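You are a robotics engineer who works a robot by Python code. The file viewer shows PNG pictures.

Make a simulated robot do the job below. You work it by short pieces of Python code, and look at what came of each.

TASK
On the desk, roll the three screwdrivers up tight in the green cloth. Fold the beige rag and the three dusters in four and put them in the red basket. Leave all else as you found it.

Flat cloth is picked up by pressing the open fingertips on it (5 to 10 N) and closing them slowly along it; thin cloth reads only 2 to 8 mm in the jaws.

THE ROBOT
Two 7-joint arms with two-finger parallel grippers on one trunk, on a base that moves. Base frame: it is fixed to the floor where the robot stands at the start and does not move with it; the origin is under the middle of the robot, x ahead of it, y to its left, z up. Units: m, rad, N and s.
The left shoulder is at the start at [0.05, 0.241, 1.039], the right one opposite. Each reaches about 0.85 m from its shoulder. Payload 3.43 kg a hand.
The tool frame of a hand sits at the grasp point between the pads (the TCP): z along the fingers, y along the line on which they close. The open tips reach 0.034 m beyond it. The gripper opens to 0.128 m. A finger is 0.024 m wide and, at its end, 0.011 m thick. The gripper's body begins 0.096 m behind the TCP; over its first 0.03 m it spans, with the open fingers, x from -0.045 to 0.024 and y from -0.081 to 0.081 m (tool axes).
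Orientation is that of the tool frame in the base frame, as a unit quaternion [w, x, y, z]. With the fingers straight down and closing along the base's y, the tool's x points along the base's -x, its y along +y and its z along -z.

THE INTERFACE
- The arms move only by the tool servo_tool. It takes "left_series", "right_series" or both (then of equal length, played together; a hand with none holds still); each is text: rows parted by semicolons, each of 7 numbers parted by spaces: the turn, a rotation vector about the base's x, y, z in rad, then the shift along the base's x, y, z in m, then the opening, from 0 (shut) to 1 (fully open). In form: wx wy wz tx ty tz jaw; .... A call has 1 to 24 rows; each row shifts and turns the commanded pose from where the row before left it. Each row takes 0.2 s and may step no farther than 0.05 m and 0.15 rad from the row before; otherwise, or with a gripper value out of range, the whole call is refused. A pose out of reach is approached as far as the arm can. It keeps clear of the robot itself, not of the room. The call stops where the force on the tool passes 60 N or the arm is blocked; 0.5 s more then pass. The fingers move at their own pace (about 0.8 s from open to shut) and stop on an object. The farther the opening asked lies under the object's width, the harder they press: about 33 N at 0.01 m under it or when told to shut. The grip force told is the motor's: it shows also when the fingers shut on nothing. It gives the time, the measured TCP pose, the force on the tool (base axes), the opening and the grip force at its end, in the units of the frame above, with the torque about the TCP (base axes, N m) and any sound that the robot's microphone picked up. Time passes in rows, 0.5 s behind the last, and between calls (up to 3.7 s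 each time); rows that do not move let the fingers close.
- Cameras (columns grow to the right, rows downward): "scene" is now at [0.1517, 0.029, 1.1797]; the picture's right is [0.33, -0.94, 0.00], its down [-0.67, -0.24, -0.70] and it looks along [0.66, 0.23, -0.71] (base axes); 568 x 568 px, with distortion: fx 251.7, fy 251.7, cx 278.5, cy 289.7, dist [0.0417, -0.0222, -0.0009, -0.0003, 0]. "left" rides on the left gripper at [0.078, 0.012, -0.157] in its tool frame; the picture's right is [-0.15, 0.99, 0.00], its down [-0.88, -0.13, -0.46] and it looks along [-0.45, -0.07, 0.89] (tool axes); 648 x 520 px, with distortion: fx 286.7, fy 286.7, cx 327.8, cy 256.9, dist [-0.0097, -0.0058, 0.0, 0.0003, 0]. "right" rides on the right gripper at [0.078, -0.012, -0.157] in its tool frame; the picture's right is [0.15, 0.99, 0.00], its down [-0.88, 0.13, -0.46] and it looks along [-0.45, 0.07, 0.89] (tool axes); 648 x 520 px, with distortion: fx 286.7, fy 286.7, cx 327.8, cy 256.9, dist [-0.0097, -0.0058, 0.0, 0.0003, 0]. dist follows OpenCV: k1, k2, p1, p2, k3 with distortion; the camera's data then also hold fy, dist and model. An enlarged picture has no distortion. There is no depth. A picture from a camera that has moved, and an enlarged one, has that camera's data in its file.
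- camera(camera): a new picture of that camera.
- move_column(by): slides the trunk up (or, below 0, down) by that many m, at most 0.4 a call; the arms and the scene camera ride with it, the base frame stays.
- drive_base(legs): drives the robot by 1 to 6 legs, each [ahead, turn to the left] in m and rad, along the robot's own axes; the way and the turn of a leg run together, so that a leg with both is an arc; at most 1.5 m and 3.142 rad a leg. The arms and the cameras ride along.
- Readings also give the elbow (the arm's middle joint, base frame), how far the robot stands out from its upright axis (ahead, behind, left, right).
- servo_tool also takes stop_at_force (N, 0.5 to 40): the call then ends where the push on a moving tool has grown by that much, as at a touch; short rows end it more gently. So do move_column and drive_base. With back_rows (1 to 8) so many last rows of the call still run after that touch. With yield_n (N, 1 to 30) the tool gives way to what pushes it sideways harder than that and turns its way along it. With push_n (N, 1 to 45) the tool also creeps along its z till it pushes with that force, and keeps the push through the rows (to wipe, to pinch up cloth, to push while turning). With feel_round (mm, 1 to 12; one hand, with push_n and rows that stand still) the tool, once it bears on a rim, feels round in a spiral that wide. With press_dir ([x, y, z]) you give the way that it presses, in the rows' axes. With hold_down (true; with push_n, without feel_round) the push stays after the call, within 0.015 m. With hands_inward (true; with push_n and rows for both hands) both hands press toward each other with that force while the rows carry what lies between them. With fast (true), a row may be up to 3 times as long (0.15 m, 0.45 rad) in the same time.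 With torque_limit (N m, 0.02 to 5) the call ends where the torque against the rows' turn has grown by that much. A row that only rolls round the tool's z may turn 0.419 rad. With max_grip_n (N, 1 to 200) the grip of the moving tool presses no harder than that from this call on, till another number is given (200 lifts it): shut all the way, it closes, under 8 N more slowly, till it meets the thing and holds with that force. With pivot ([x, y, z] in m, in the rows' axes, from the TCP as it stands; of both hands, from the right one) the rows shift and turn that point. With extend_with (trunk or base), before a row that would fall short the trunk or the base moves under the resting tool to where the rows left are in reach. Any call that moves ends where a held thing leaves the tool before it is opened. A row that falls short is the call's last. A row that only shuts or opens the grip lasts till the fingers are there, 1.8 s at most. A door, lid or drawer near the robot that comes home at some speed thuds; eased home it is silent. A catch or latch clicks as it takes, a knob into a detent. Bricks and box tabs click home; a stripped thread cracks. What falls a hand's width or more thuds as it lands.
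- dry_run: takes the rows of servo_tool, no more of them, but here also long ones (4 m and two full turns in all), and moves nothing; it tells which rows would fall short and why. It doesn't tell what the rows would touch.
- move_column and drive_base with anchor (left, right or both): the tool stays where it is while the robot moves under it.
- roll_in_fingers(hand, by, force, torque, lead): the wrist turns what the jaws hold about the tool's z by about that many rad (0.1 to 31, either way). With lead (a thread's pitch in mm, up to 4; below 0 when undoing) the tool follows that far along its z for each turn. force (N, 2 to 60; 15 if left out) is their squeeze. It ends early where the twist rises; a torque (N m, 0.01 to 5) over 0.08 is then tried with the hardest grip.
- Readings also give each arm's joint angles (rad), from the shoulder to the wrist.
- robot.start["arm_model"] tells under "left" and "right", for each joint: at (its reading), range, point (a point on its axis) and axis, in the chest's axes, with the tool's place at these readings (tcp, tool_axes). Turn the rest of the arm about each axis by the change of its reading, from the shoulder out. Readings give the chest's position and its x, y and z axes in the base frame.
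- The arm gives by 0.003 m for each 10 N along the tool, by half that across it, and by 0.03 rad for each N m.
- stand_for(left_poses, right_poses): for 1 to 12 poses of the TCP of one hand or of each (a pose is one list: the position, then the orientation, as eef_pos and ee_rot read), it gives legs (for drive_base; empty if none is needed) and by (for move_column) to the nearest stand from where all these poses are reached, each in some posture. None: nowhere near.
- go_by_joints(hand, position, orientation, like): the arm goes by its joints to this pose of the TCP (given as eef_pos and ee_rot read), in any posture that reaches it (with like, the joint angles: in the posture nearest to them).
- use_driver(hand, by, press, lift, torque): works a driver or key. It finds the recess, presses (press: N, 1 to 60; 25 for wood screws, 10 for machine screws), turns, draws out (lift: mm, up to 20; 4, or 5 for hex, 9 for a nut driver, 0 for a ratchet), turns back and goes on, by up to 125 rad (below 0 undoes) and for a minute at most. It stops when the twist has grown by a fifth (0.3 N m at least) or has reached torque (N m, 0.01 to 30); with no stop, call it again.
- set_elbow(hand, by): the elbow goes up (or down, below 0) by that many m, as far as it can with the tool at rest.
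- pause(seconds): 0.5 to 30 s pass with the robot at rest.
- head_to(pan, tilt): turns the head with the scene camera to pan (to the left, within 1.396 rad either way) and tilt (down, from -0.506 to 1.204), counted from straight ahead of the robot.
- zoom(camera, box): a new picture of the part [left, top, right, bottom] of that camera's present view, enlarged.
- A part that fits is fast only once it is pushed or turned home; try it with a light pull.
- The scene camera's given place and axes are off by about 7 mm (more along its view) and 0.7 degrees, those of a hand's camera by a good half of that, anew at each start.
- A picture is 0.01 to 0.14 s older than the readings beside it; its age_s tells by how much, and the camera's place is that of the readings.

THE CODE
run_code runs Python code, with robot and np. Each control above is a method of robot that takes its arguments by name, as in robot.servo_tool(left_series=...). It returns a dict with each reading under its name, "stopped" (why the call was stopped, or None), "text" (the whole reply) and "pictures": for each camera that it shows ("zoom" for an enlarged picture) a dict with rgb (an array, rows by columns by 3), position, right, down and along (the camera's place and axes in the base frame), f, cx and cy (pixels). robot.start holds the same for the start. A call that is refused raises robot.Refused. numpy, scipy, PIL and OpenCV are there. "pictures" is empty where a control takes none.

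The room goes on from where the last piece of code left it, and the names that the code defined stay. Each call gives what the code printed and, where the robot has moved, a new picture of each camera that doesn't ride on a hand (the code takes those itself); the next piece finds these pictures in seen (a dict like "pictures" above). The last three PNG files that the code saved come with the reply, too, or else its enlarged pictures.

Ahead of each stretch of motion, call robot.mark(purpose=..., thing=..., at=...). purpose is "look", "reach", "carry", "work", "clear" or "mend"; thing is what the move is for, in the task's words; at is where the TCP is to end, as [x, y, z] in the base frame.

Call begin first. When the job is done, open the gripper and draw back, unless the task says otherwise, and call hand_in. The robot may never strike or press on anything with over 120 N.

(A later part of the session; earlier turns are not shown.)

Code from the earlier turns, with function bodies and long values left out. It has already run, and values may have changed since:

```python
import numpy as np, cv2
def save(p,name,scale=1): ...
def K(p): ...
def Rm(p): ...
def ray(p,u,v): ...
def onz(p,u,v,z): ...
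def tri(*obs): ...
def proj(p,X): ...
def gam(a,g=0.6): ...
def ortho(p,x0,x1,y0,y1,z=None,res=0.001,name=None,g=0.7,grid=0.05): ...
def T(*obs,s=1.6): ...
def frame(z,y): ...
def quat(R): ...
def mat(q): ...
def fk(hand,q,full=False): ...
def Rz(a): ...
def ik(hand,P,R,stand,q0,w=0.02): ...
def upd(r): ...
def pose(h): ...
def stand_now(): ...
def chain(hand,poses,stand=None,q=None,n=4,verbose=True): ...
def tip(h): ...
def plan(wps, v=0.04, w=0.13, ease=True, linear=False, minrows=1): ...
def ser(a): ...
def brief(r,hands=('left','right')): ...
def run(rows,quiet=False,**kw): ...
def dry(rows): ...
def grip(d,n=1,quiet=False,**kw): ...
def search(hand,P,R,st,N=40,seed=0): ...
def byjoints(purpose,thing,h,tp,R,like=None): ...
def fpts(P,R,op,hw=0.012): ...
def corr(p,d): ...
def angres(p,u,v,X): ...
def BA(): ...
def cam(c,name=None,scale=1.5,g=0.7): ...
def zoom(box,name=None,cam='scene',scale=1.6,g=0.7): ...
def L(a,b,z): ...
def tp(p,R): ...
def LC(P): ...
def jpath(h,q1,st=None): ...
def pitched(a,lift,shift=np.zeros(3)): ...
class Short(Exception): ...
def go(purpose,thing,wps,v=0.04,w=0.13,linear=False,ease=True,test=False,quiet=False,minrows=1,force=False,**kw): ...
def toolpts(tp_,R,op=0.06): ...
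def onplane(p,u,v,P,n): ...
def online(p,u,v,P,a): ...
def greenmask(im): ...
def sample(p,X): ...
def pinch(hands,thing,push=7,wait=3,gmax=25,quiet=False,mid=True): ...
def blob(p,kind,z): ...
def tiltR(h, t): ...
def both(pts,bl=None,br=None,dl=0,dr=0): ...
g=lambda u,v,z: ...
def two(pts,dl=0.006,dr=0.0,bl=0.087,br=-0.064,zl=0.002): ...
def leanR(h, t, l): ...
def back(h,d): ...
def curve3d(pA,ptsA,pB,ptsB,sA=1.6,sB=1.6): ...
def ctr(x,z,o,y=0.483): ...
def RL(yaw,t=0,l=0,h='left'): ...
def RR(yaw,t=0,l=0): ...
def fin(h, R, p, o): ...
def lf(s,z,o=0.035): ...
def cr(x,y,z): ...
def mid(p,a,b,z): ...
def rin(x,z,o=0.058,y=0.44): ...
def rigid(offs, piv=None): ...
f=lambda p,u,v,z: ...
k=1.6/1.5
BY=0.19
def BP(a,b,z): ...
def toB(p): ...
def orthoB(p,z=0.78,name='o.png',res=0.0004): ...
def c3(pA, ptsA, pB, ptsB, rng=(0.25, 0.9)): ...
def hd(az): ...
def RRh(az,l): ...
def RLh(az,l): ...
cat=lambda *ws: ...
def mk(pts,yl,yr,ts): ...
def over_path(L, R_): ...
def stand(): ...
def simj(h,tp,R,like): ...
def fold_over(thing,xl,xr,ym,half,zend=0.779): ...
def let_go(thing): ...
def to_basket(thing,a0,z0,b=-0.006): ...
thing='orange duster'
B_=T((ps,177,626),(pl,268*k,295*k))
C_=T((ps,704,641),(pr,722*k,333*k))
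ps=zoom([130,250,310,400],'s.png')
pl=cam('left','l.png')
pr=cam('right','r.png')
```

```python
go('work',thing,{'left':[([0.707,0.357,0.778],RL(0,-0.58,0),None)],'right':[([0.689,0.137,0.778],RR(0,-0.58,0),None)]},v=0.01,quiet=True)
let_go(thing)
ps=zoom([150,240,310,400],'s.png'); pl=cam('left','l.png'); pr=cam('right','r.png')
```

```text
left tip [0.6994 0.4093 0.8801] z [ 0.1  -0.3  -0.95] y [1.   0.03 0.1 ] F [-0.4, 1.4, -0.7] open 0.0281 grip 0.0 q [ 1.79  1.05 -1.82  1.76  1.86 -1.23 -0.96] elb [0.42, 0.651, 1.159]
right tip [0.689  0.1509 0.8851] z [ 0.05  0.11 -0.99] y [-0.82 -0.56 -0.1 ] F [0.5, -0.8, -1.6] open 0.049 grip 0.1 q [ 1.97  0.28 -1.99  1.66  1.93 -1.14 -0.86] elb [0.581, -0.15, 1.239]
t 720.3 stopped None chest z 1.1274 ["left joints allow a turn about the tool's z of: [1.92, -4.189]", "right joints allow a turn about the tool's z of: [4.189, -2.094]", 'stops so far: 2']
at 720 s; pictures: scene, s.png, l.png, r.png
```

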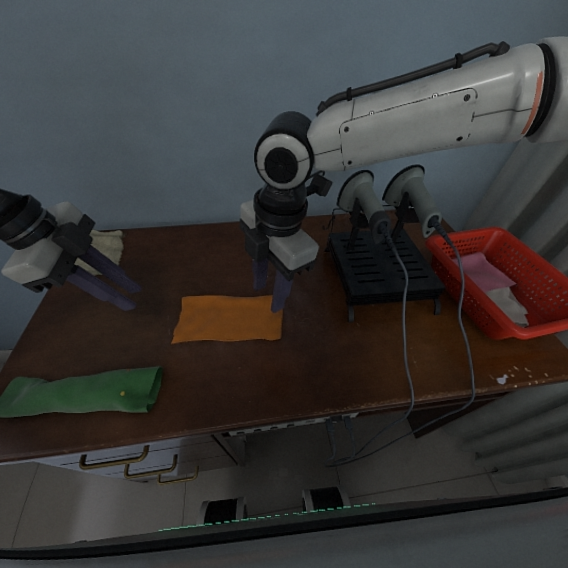

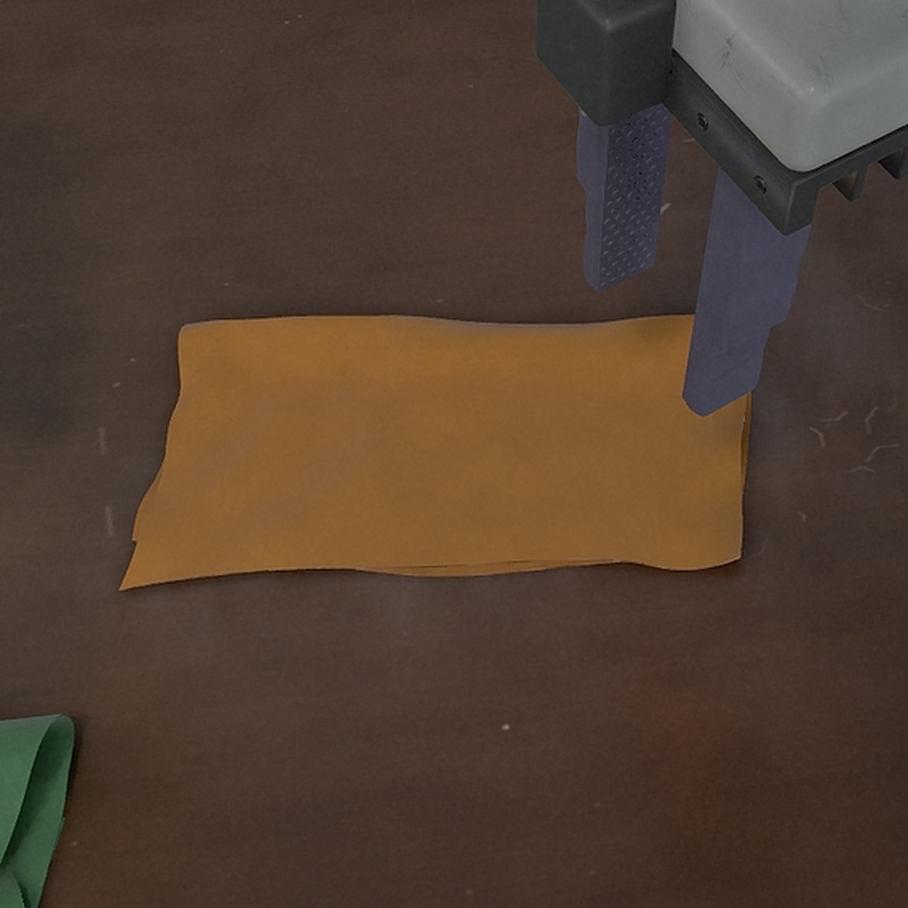

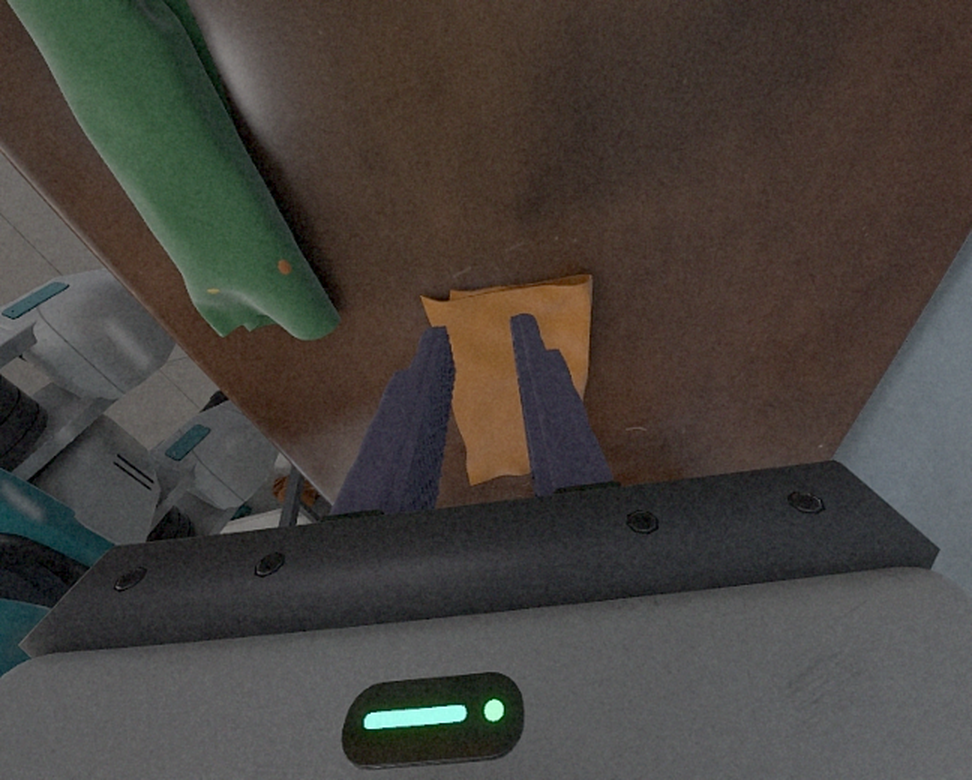

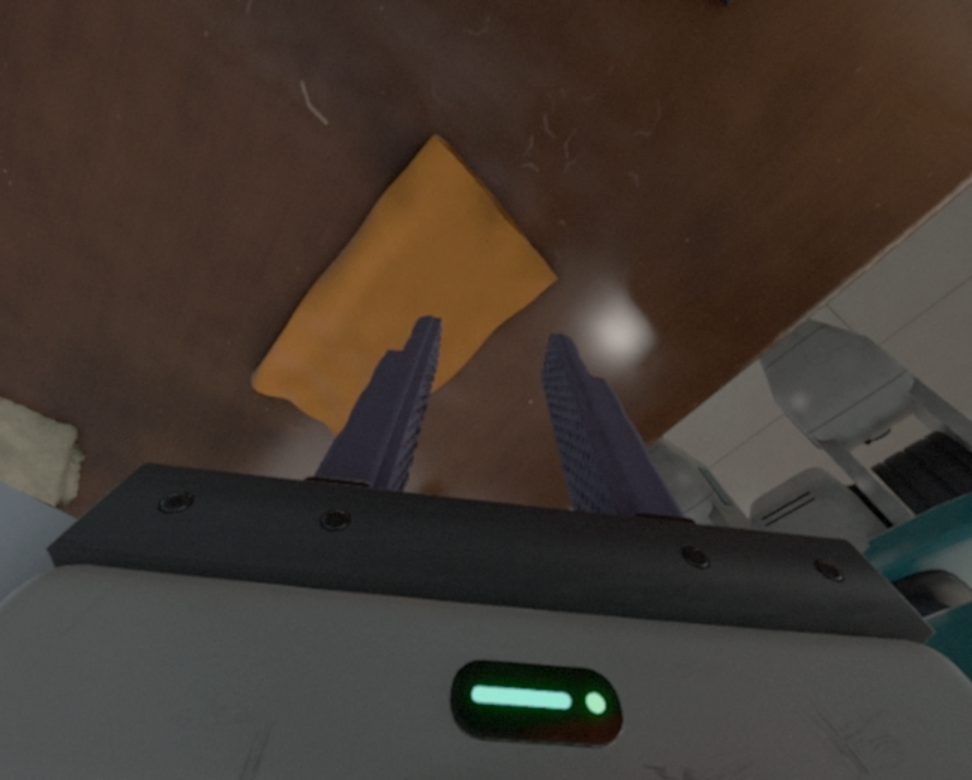

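```python
P={n:onz(ps,u/1.6,v/1.6,z) for n,(u,v,z) in dict(fl=(180,328,0.767),ml=(165,450,0.765),nl=(133,541,0.763),nl2=(119,590,0.766),mr=(747,440,0.765),nr=(741,558,0.765),fm=(470,323,0.767),nm=(460,576,0.763)).items()}
for n in P: print(n,P[n])
print(onz(pr,437/1.5,135/1.5,0.766),onz(pr,557/1.5,279/1.5,0.765),onz(pr,252/1.5,381/1.5,0.767))
print((P['ml']+P['mr'])/2,(P['fm']+P['nm'])/2)
```

```text
fl [0.79   0.3701 0.767 ]
ml [0.7264 0.3634 0.765 ]
nl [0.6844 0.3676 0.763 ]
nl2 [0.6611 0.3666 0.766 ]
mr [0.7239 0.1208 0.765 ]
nr [0.6681 0.1256 0.765 ]
fm [0.789  0.2417 0.767 ]
nm [0.6647 0.236  0.763 ]
[0.7851 0.1155 0.766 ] [0.6654 0.1261 0.765 ] [0.7888 0.3692 0.767 ]
[0.7251 0.2421 0.765 ] [0.7268 0.2389 0.765 ]
at 720 s; pictures: none, as the robot has not moved
```

```python
go('reach',thing,{'right':[([0.722,0.225,0.835],RR(1.3,0,0),0.07),([0.731,0.2435,0.79],RR(np.pi/2-0.01,0,0),0.074),([0.731,0.2435,0.766],RR(np.pi/2-0.01,0,0),0.074)]},v=0.03,quiet=True)
r=pinch(['right'],thing,push=8.5,wait=2,gmax=12)
r=grip({'right':0},max_grip_n=200)
ps=zoom([150,240,310,400],'s.png'); pl=cam('left','l.png'); pr=cam('right','r.png')
```

```text
right tip [0.7323 0.2445 0.7623] z [ 0.01  0.01 -1.  ] y [-0.02 -1.   -0.01] F [2.3, -0.6, 7.1] open 0.0119 grip 9.1 q [ 1.57 -0.18 -1.97  0.95  1.8  -1.24 -1.98] elb [0.593, -0.01, 1.122]
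t 728.6 stopped None chest z 1.129 ["right joints allow a turn about the tool's z of: [5.061, -0.873]", 'stops so far: 2']
right tip [0.7324 0.2446 0.7623] z [ 0.01  0.   -1.  ] y [-0.01 -1.   -0.  ] F [2.7, -0.6, 9.9] open 0.0087 grip 23.6 q [ 1.57 -0.18 -1.96  0.94  1.8  -1.25 -1.99] elb [0.592, -0.008, 1.12]
t 728.9 stopped None chest z 1.129 ["right joints allow a turn about the tool's z of: [5.061, -0.873]", 'stops so far: 2']
at 729 s; pictures: scene, s.png, l.png, r.png
```

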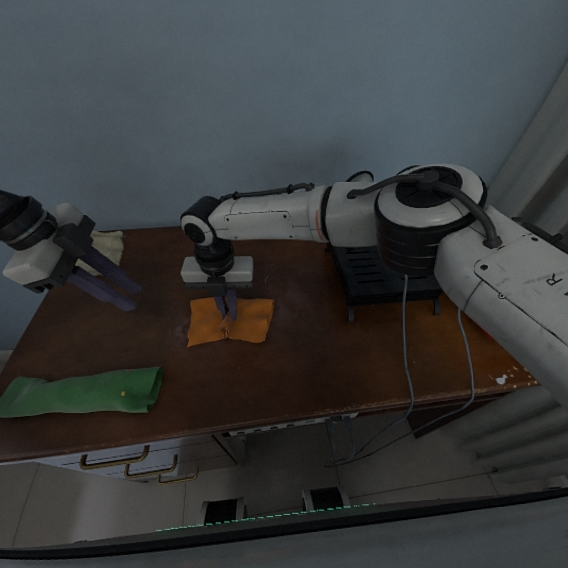

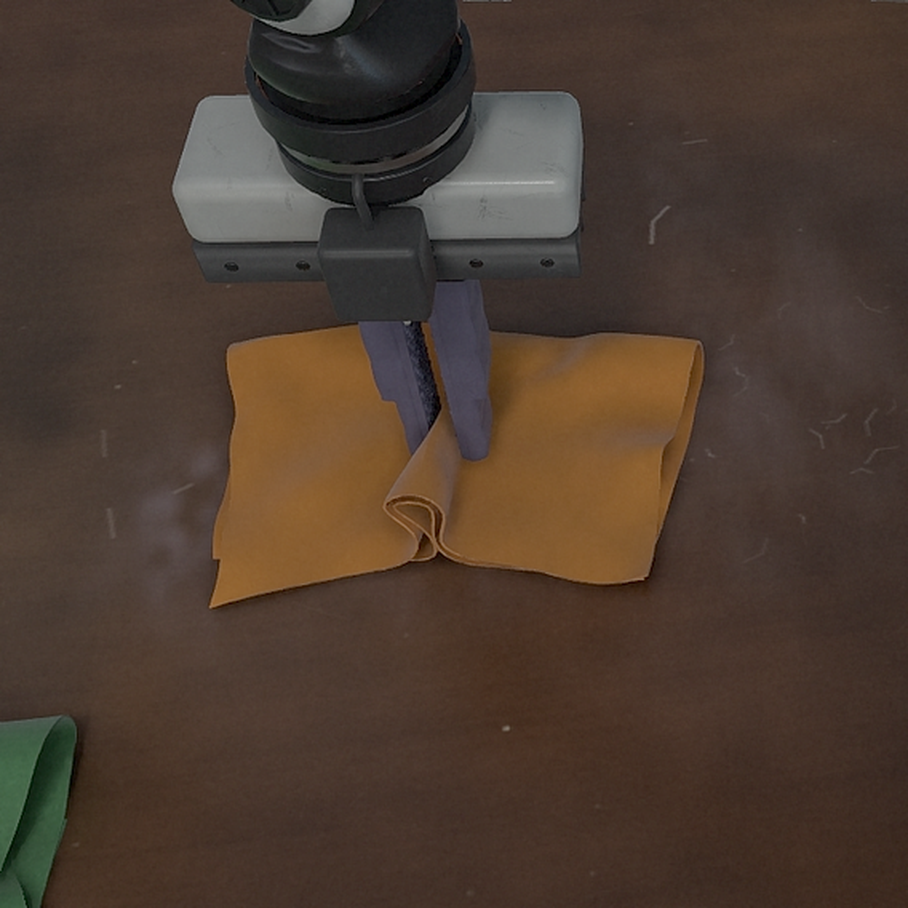

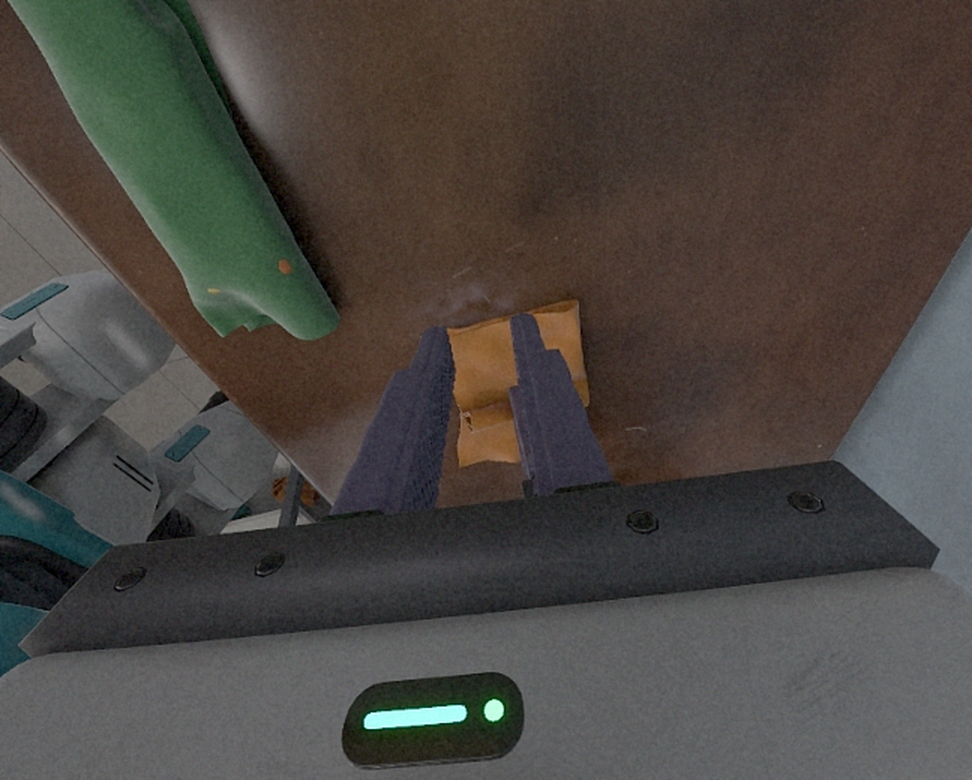

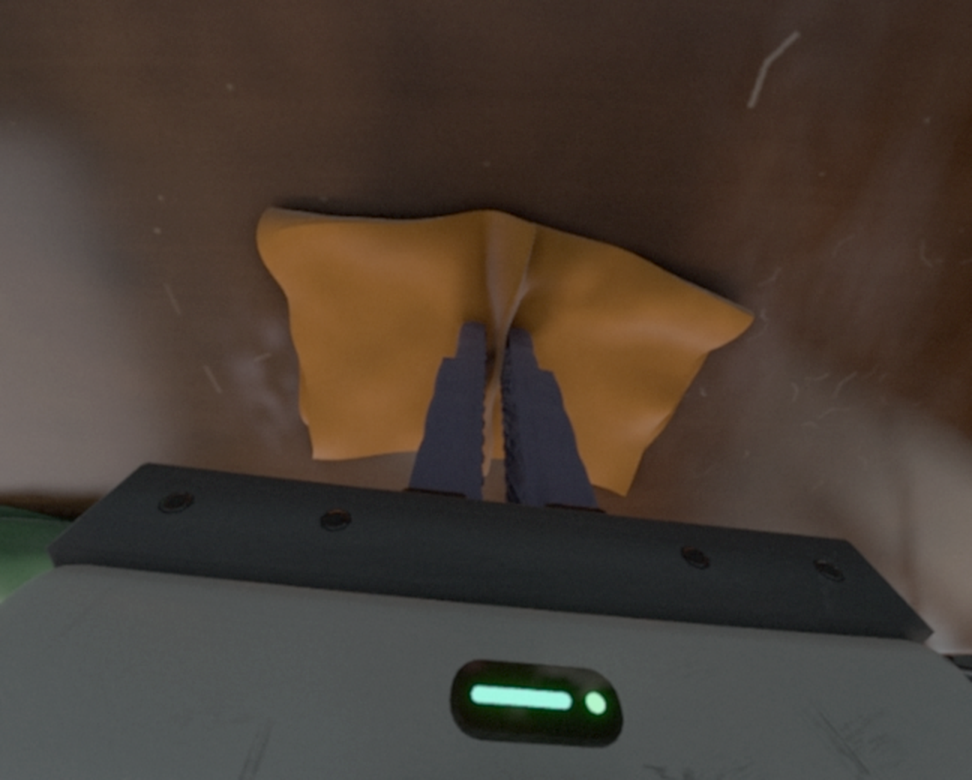

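```python
r=grip({'right':0},n=2,max_grip_n=200)
```

```text
right tip [0.7323 0.2446 0.7623] z [ 0.01  0.   -1.  ] y [-0.01 -1.   -0.  ] F [2.7, -0.6, 9.4] open 0.0087 grip 23.2 q [ 1.57 -0.18 -1.96  0.94  1.8  -1.25 -1.99] elb [0.592, -0.008, 1.12]
t 729.4 stopped None chest z 1.129 ["right joints allow a turn about the tool's z of: [5.061, -0.873]", 'stops so far: 2']
at 729 s; pictures: scene
```

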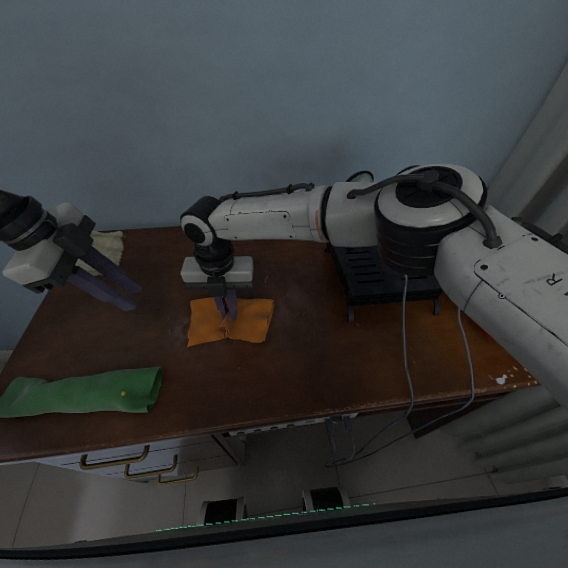

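```python
ps=zoom([205,295,255,345],'s.png'); pr=zoom([270,170,400,340],'r.png',cam='right'); pl=zoom([290,240,370,320],'l.png',cam='left')
```

```text
at 729 s; pictures: s.png, r.png, l.png
```

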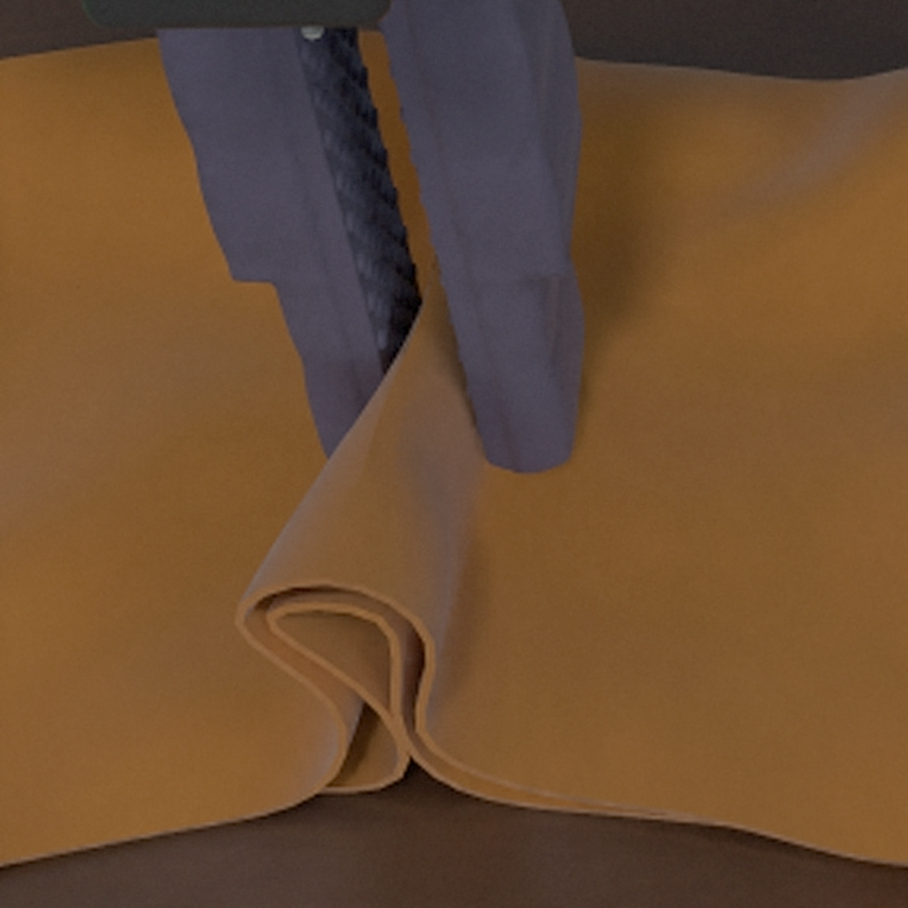

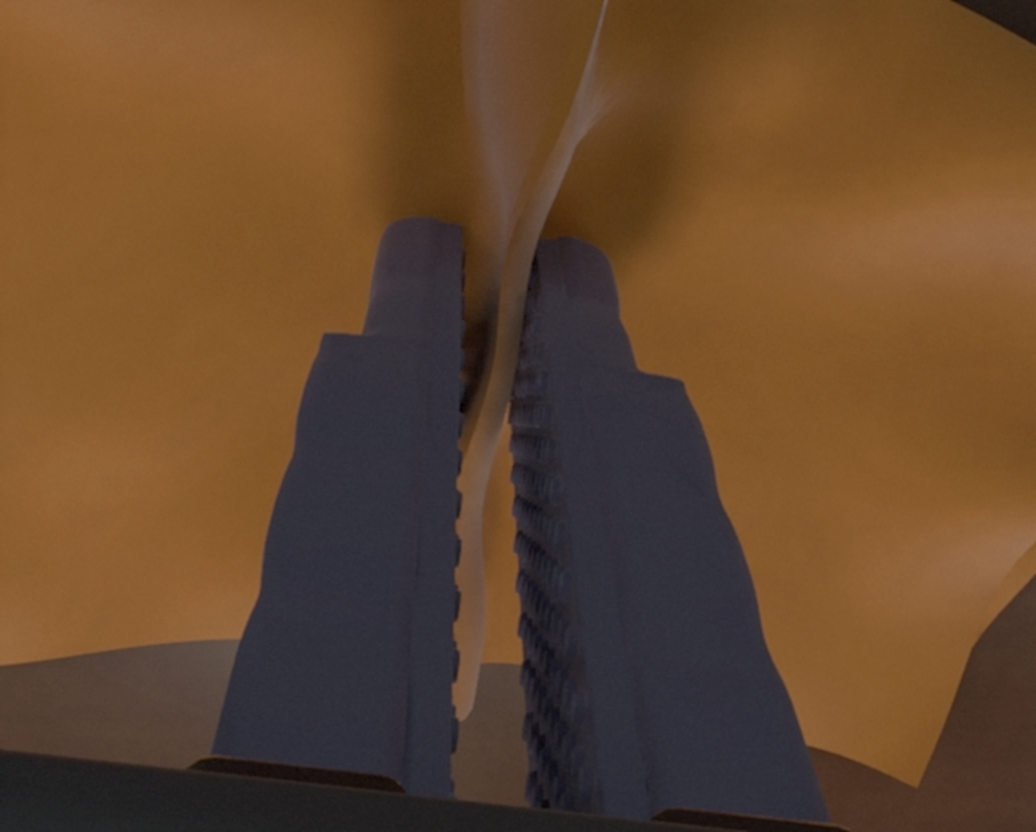

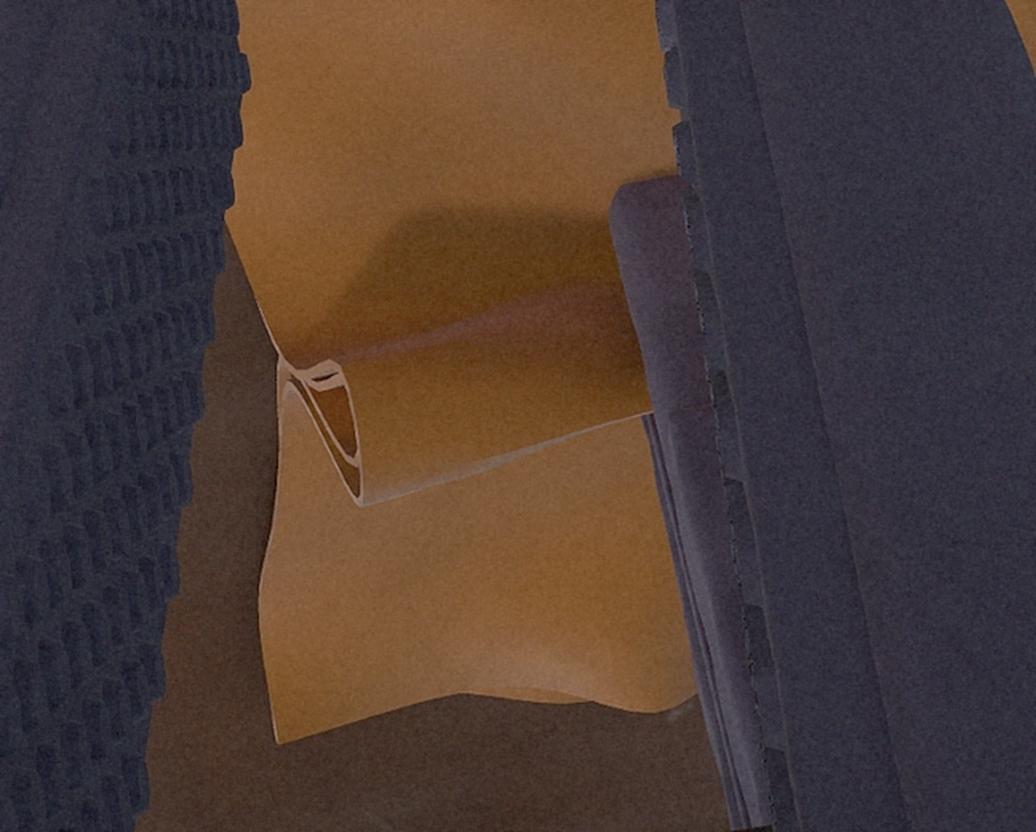

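```python
robot.mark(purpose='work',thing=thing,at=[float(x) for x in pose('right')[0]+[0,0,0.003]])
r=run({'right':np.array([[0,0,0,0,0,0.0015,0],[0,0,0,0,0,0.0012,0],[0,0,0,0,0,0,0]])},False,max_grip_n=200)
ps=zoom([205,295,255,345],'s.png'); pr=zoom([270,170,400,340],'r.png',cam='right')
```

```text
right tip [0.7322 0.2441 0.7624] z [ 0.01  0.01 -1.  ] y [-0.01 -1.   -0.01] F [2.7, -0.3, 3.8] open 0.0037 grip 7.5 q [ 1.57 -0.18 -1.96  0.95  1.8  -1.24 -1.98] elb [0.593, -0.01, 1.121]
t 730.1 stopped None chest z 1.1289 ["right joints allow a turn about the tool's z of: [5.061, -0.873]", 'stops so far: 2']
at 730 s; pictures: scene, s.png, r.png
```

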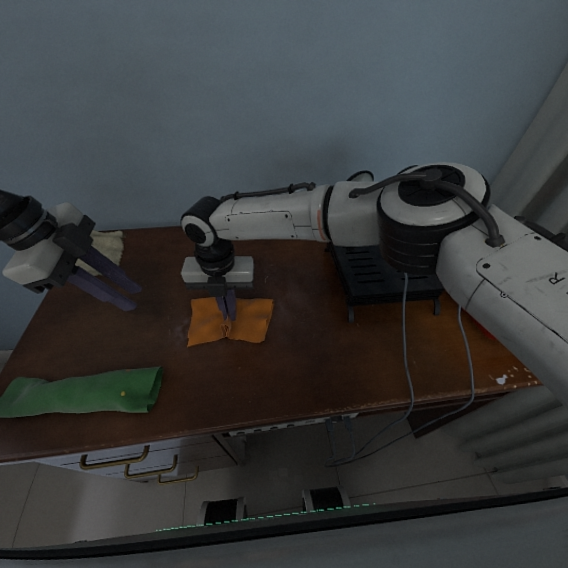

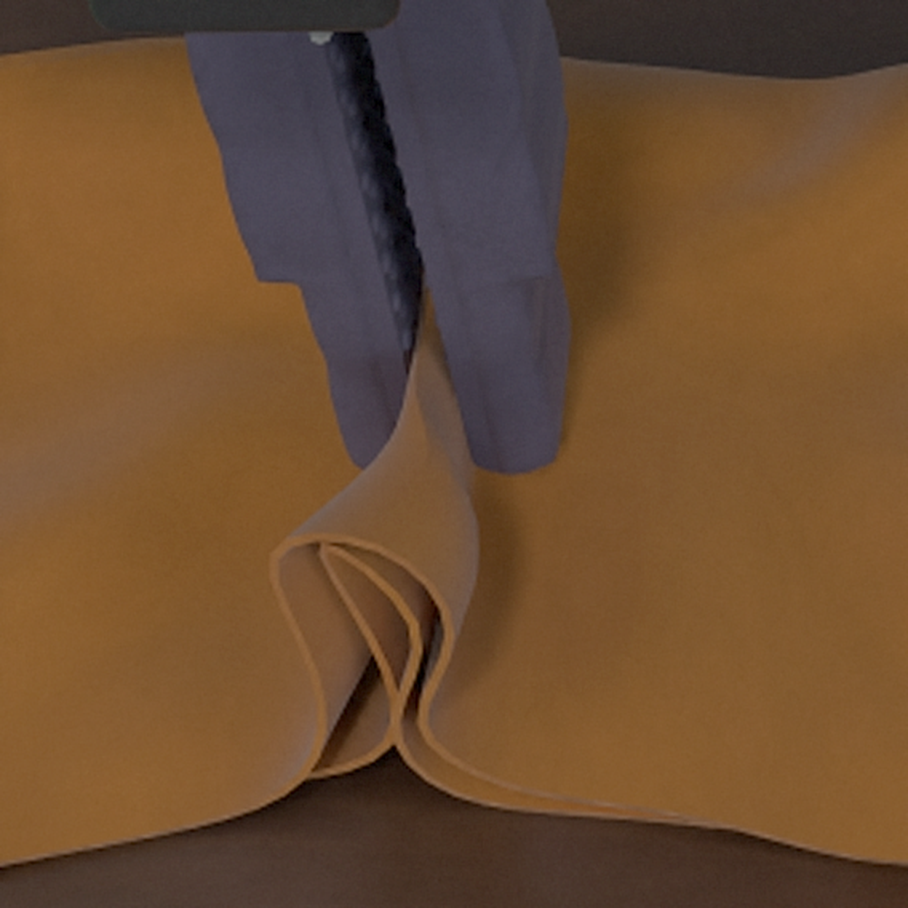

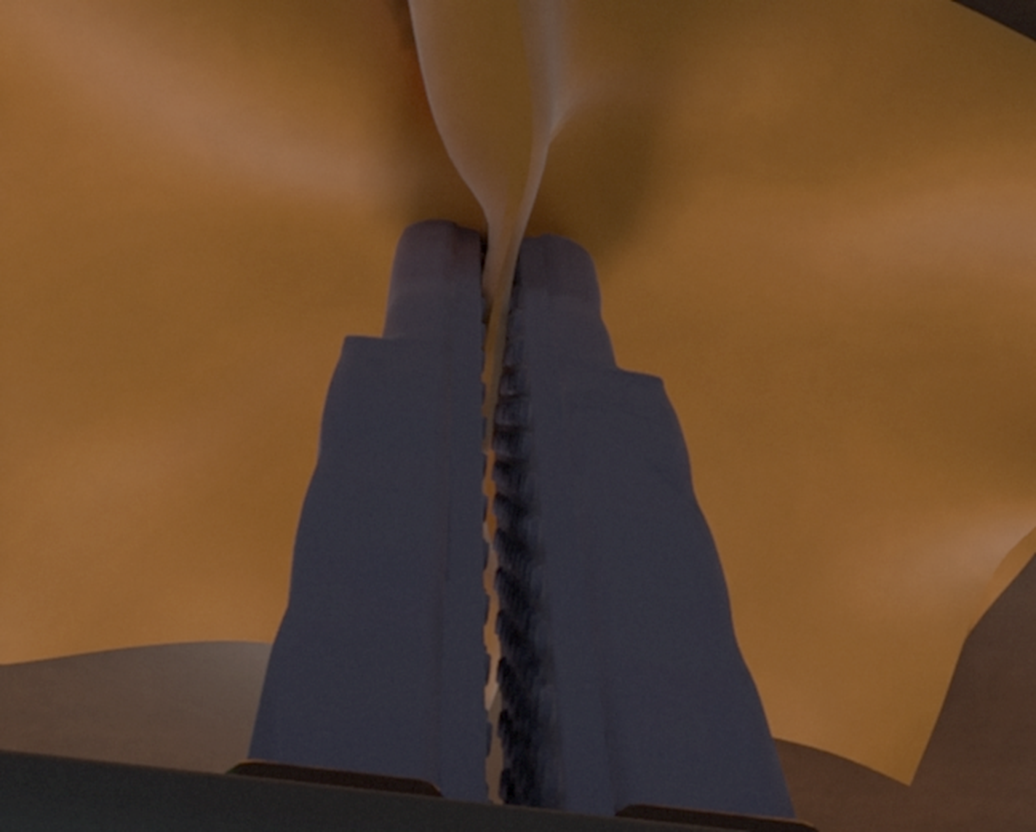

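```python
go('work',thing,{'right':[([0.731,0.244,0.79],RR(np.pi/2,0,0),None),([0.728,0.24,0.85],RR(1.53,0,0),None),([0.72,0.228,0.91],RR(1.45,0,0),None)]},v=0.018)
ps=zoom([170,210,300,370],'s.png'); pl=cam('left','l.png'); pr=cam('right','r.png')
```

```text
right tip [0.72   0.2272 0.9084] z [-0.01 -0.01 -1.  ] y [-0.13 -0.99  0.01] F [2.4, -0.7, -2.2] open 0.0037 grip 7.4 q [ 1.84 -0.08 -1.82  1.1   1.94 -1.47 -1.84] elb [0.591, -0.039, 1.205]
t 732.5 stopped None chest z 1.1298 ["right joints allow a turn about the tool's z of: [4.538, -1.222]", 'stops so far: 2']
at 733 s; pictures: scene, s.png, l.png, r.png
```

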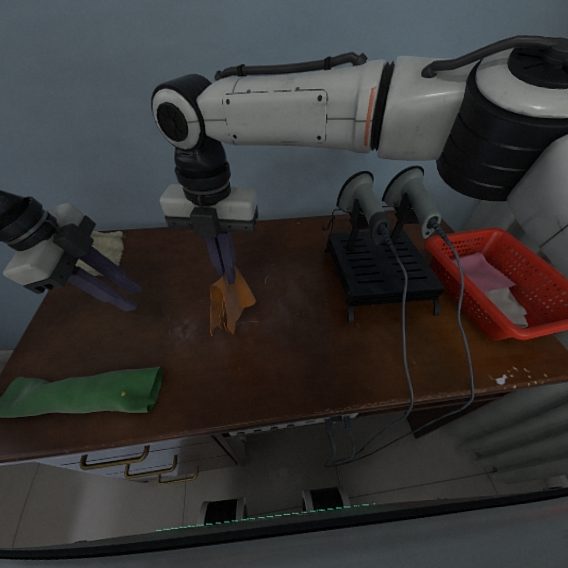

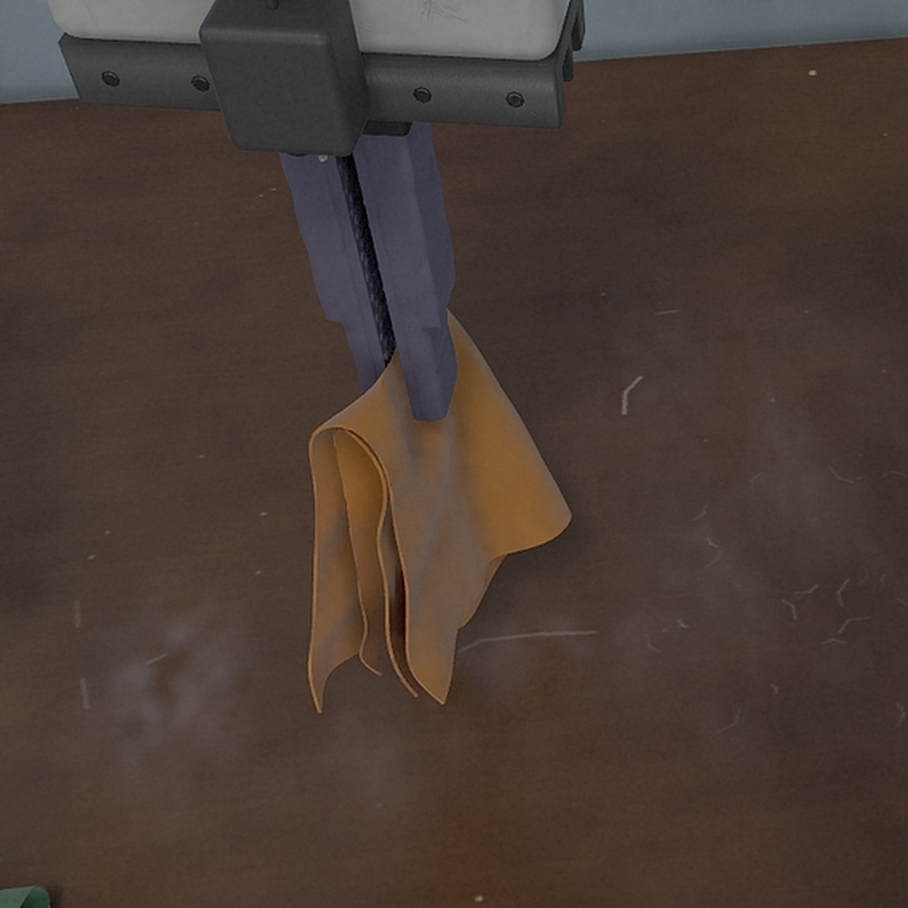

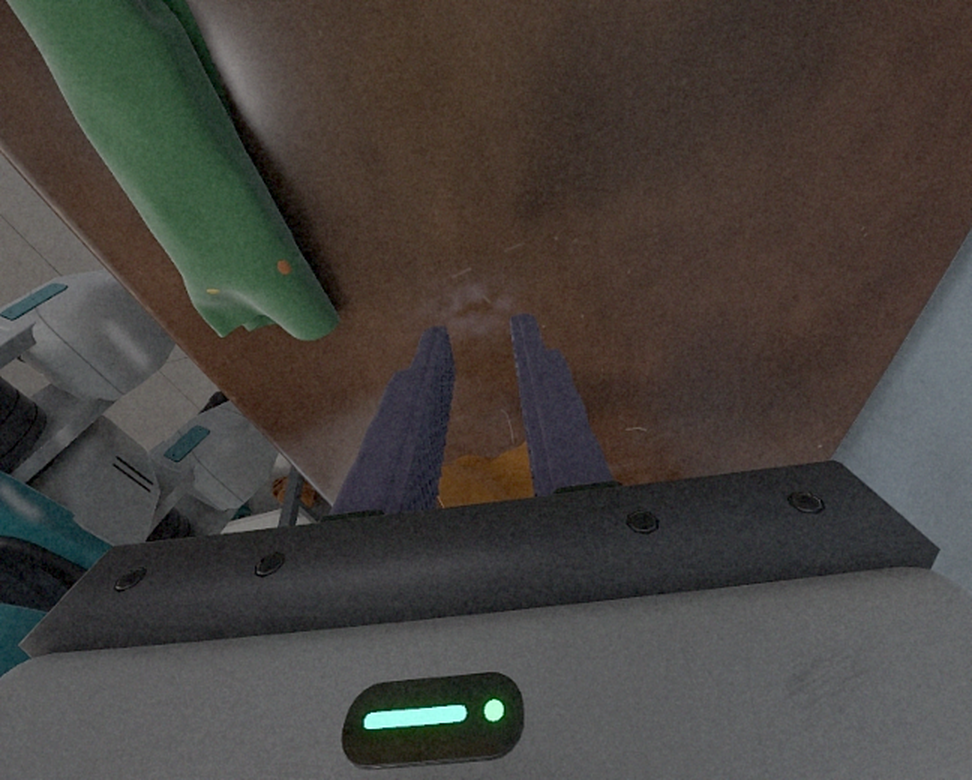

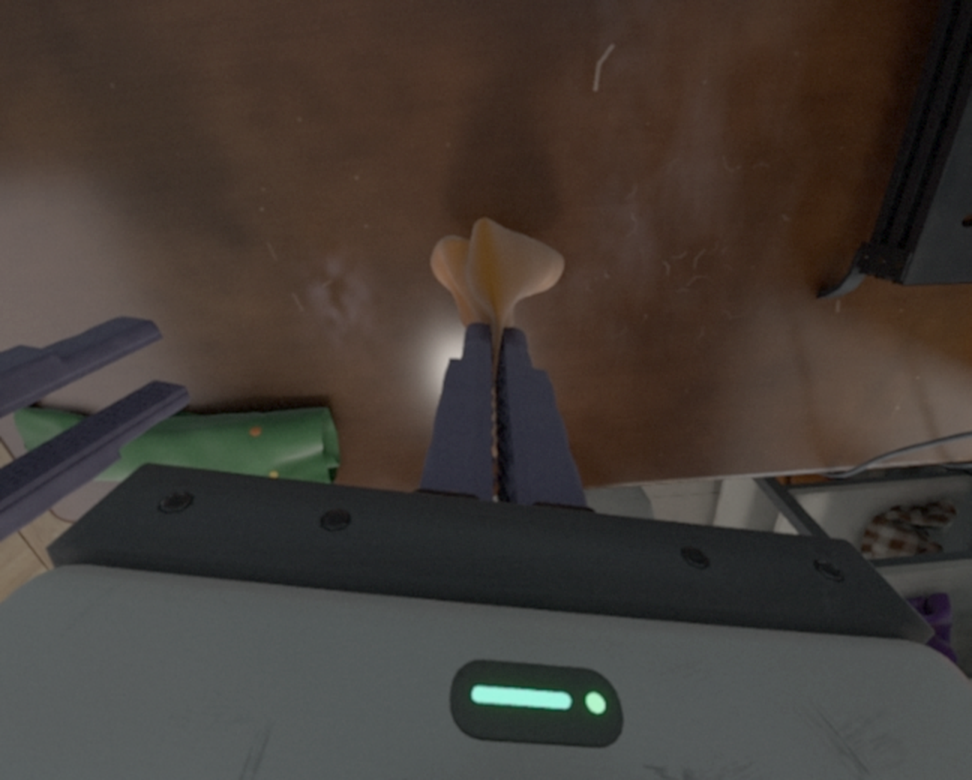

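```python
to_basket(thing,-0.095,0.935)
ps=zoom([430,200,568,348],'s.png'); pr=cam('right','r.png')
```

```text
right tip [ 0.6854 -0.4252  0.934 ] z [-0.02 -0.01 -1.  ] y [-0.98 -0.19  0.02] F [0.9, -0.3, -0.1] open 0.0037 grip 7.1 q [ 2.17  1.33 -2.09  1.26  1.67 -1.7  -1.8 ] elb [0.394, -0.391, 1.171]
t 737.8 stopped None chest z 1.1278 ["right joints allow a turn about the tool's z of: [4.712, -1.222]", 'stops so far: 2']
at 738 s; pictures: scene, s.png, r.png
```

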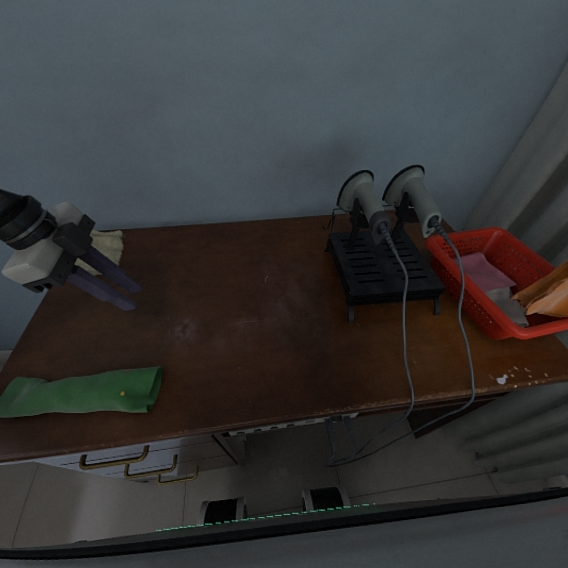

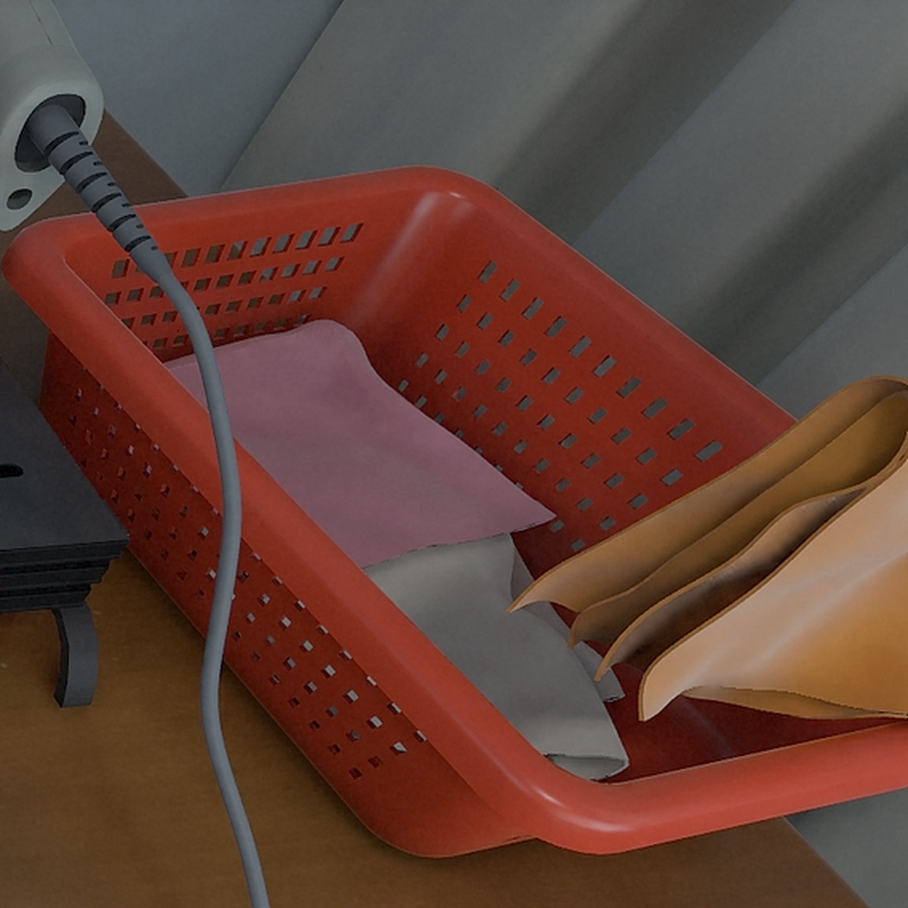

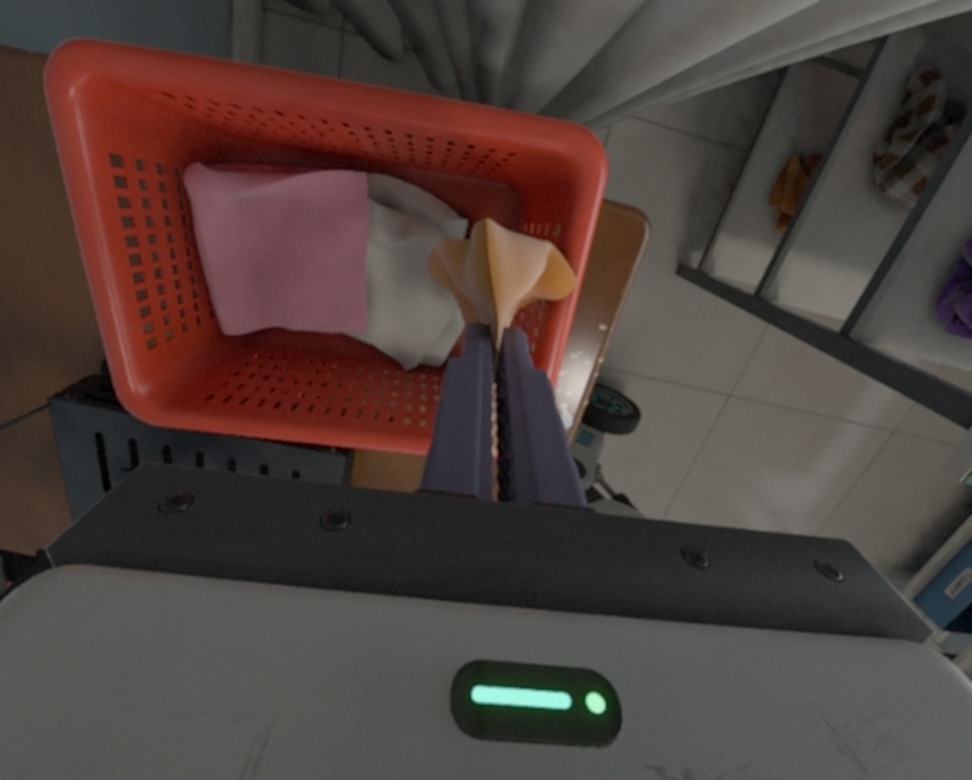

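```python
b=-0.004
pts=[(-0.090,0.905,0.05),(-0.090,0.880,0.06),(-0.060,0.862,0.04),(-0.030,0.838,-0.03),(-0.006,0.818,-0.11),(0.007,0.806,-0.18)]
wp={'right':[(BP(a,b,z),RR(BY,t,0),None) for a,z,t in pts]}
go('carry',thing,wp,v=0.02)
ps=zoom([430,200,568,348],'s.png'); pr=cam('right','r.png')
```

```text
right tip [ 0.7854 -0.4034  0.8061] z [ 0.16  0.04 -0.99] y [-0.97 -0.18 -0.17] F [1.0, -1.0, -0.6] open 0.0037 grip 7.2 q [ 1.74  1.16 -2.06  1.05  1.86 -1.15 -1.87] elb [0.452, -0.367, 1.143]
t 741.8 stopped None chest z 1.1287 ["right joints allow a turn about the tool's z of: [4.887, -1.047]", 'stops so far: 2']
at 742 s; pictures: scene, s.png, r.png
```

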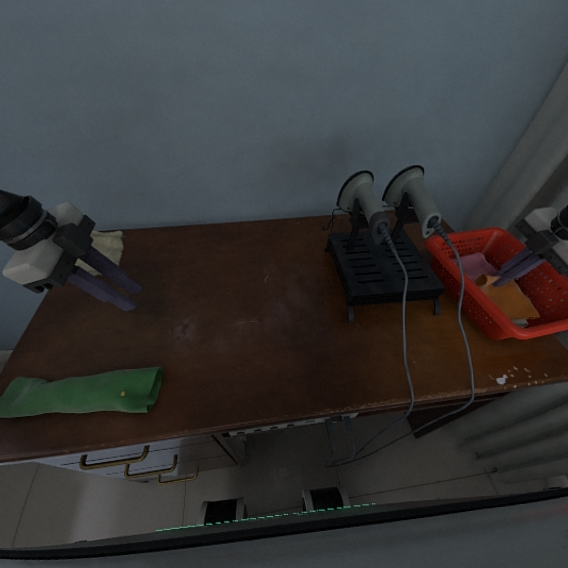

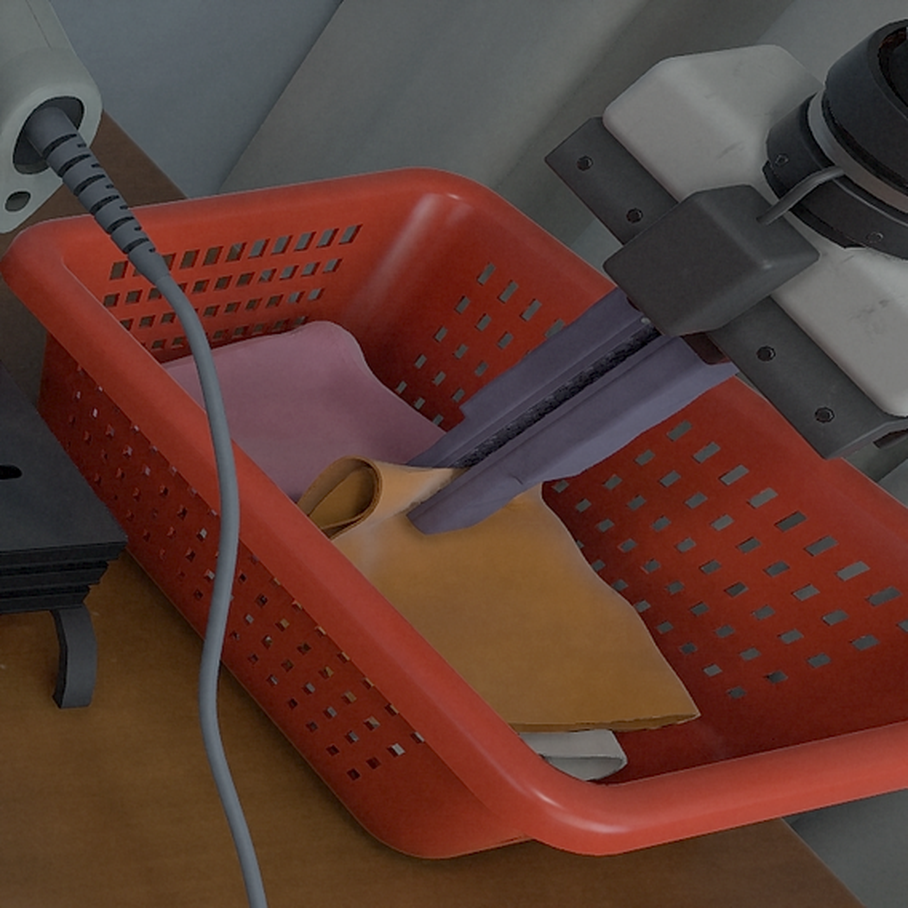

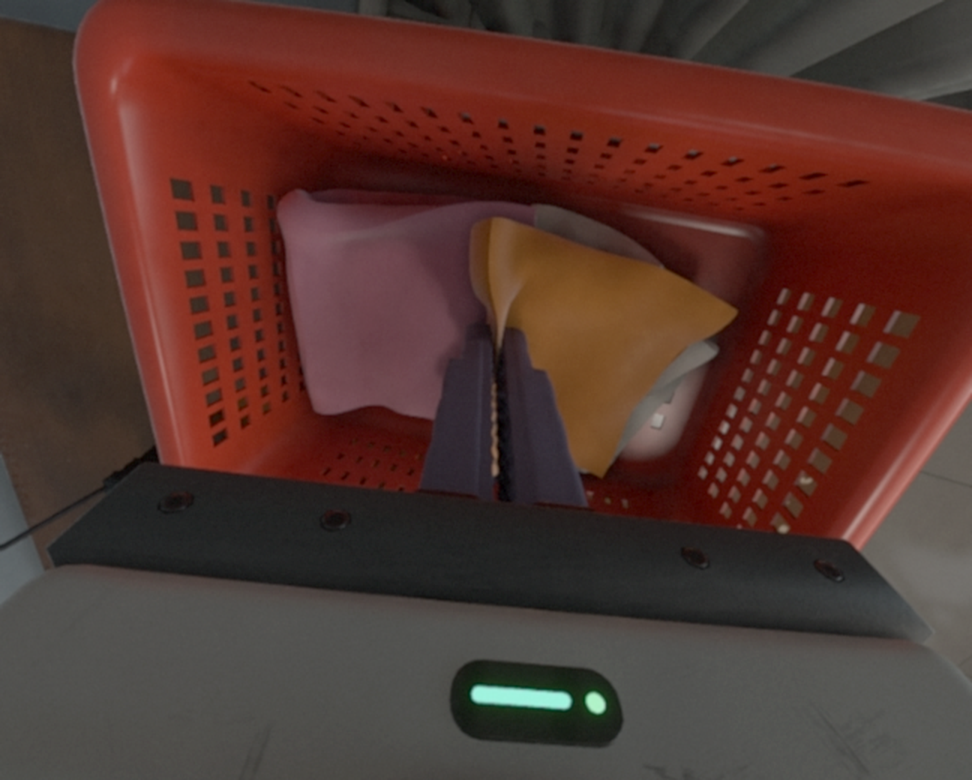

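```python
robot.mark(purpose='clear',thing=thing,at=[float(x) for x in pose('right')[0]])
grip({'right':0.02},quiet=True)
go('clear',thing,{'right':[(BP(0.020,b,0.822),RR(BY,-0.2,0),None),(BP(0.024,b,0.86),RR(BY,-0.2,0),None),(BP(-0.02,b+0.005,0.95),RR(BY,-0.1,0),None)]},v=0.025)
ps=zoom([430,200,568,348],'s.png'); pr=cam('right','r.png')
```

```text
right tip [ 0.7585 -0.4035  0.9496] z [ 0.1   0.02 -1.  ] y [-0.98 -0.19 -0.1 ] F [0.9, -0.4, -1.1] open 0.0197 grip 0.1 q [ 2.07  1.17 -2.03  1.09  1.76 -1.57 -1.82] elb [0.436, -0.37, 1.186]
t 744.5 stopped None chest z 1.1281 ["right joints allow a turn about the tool's z of: [4.887, -1.047]", 'stops so far: 2']
at 744 s; pictures: scene, s.png, r.png
```

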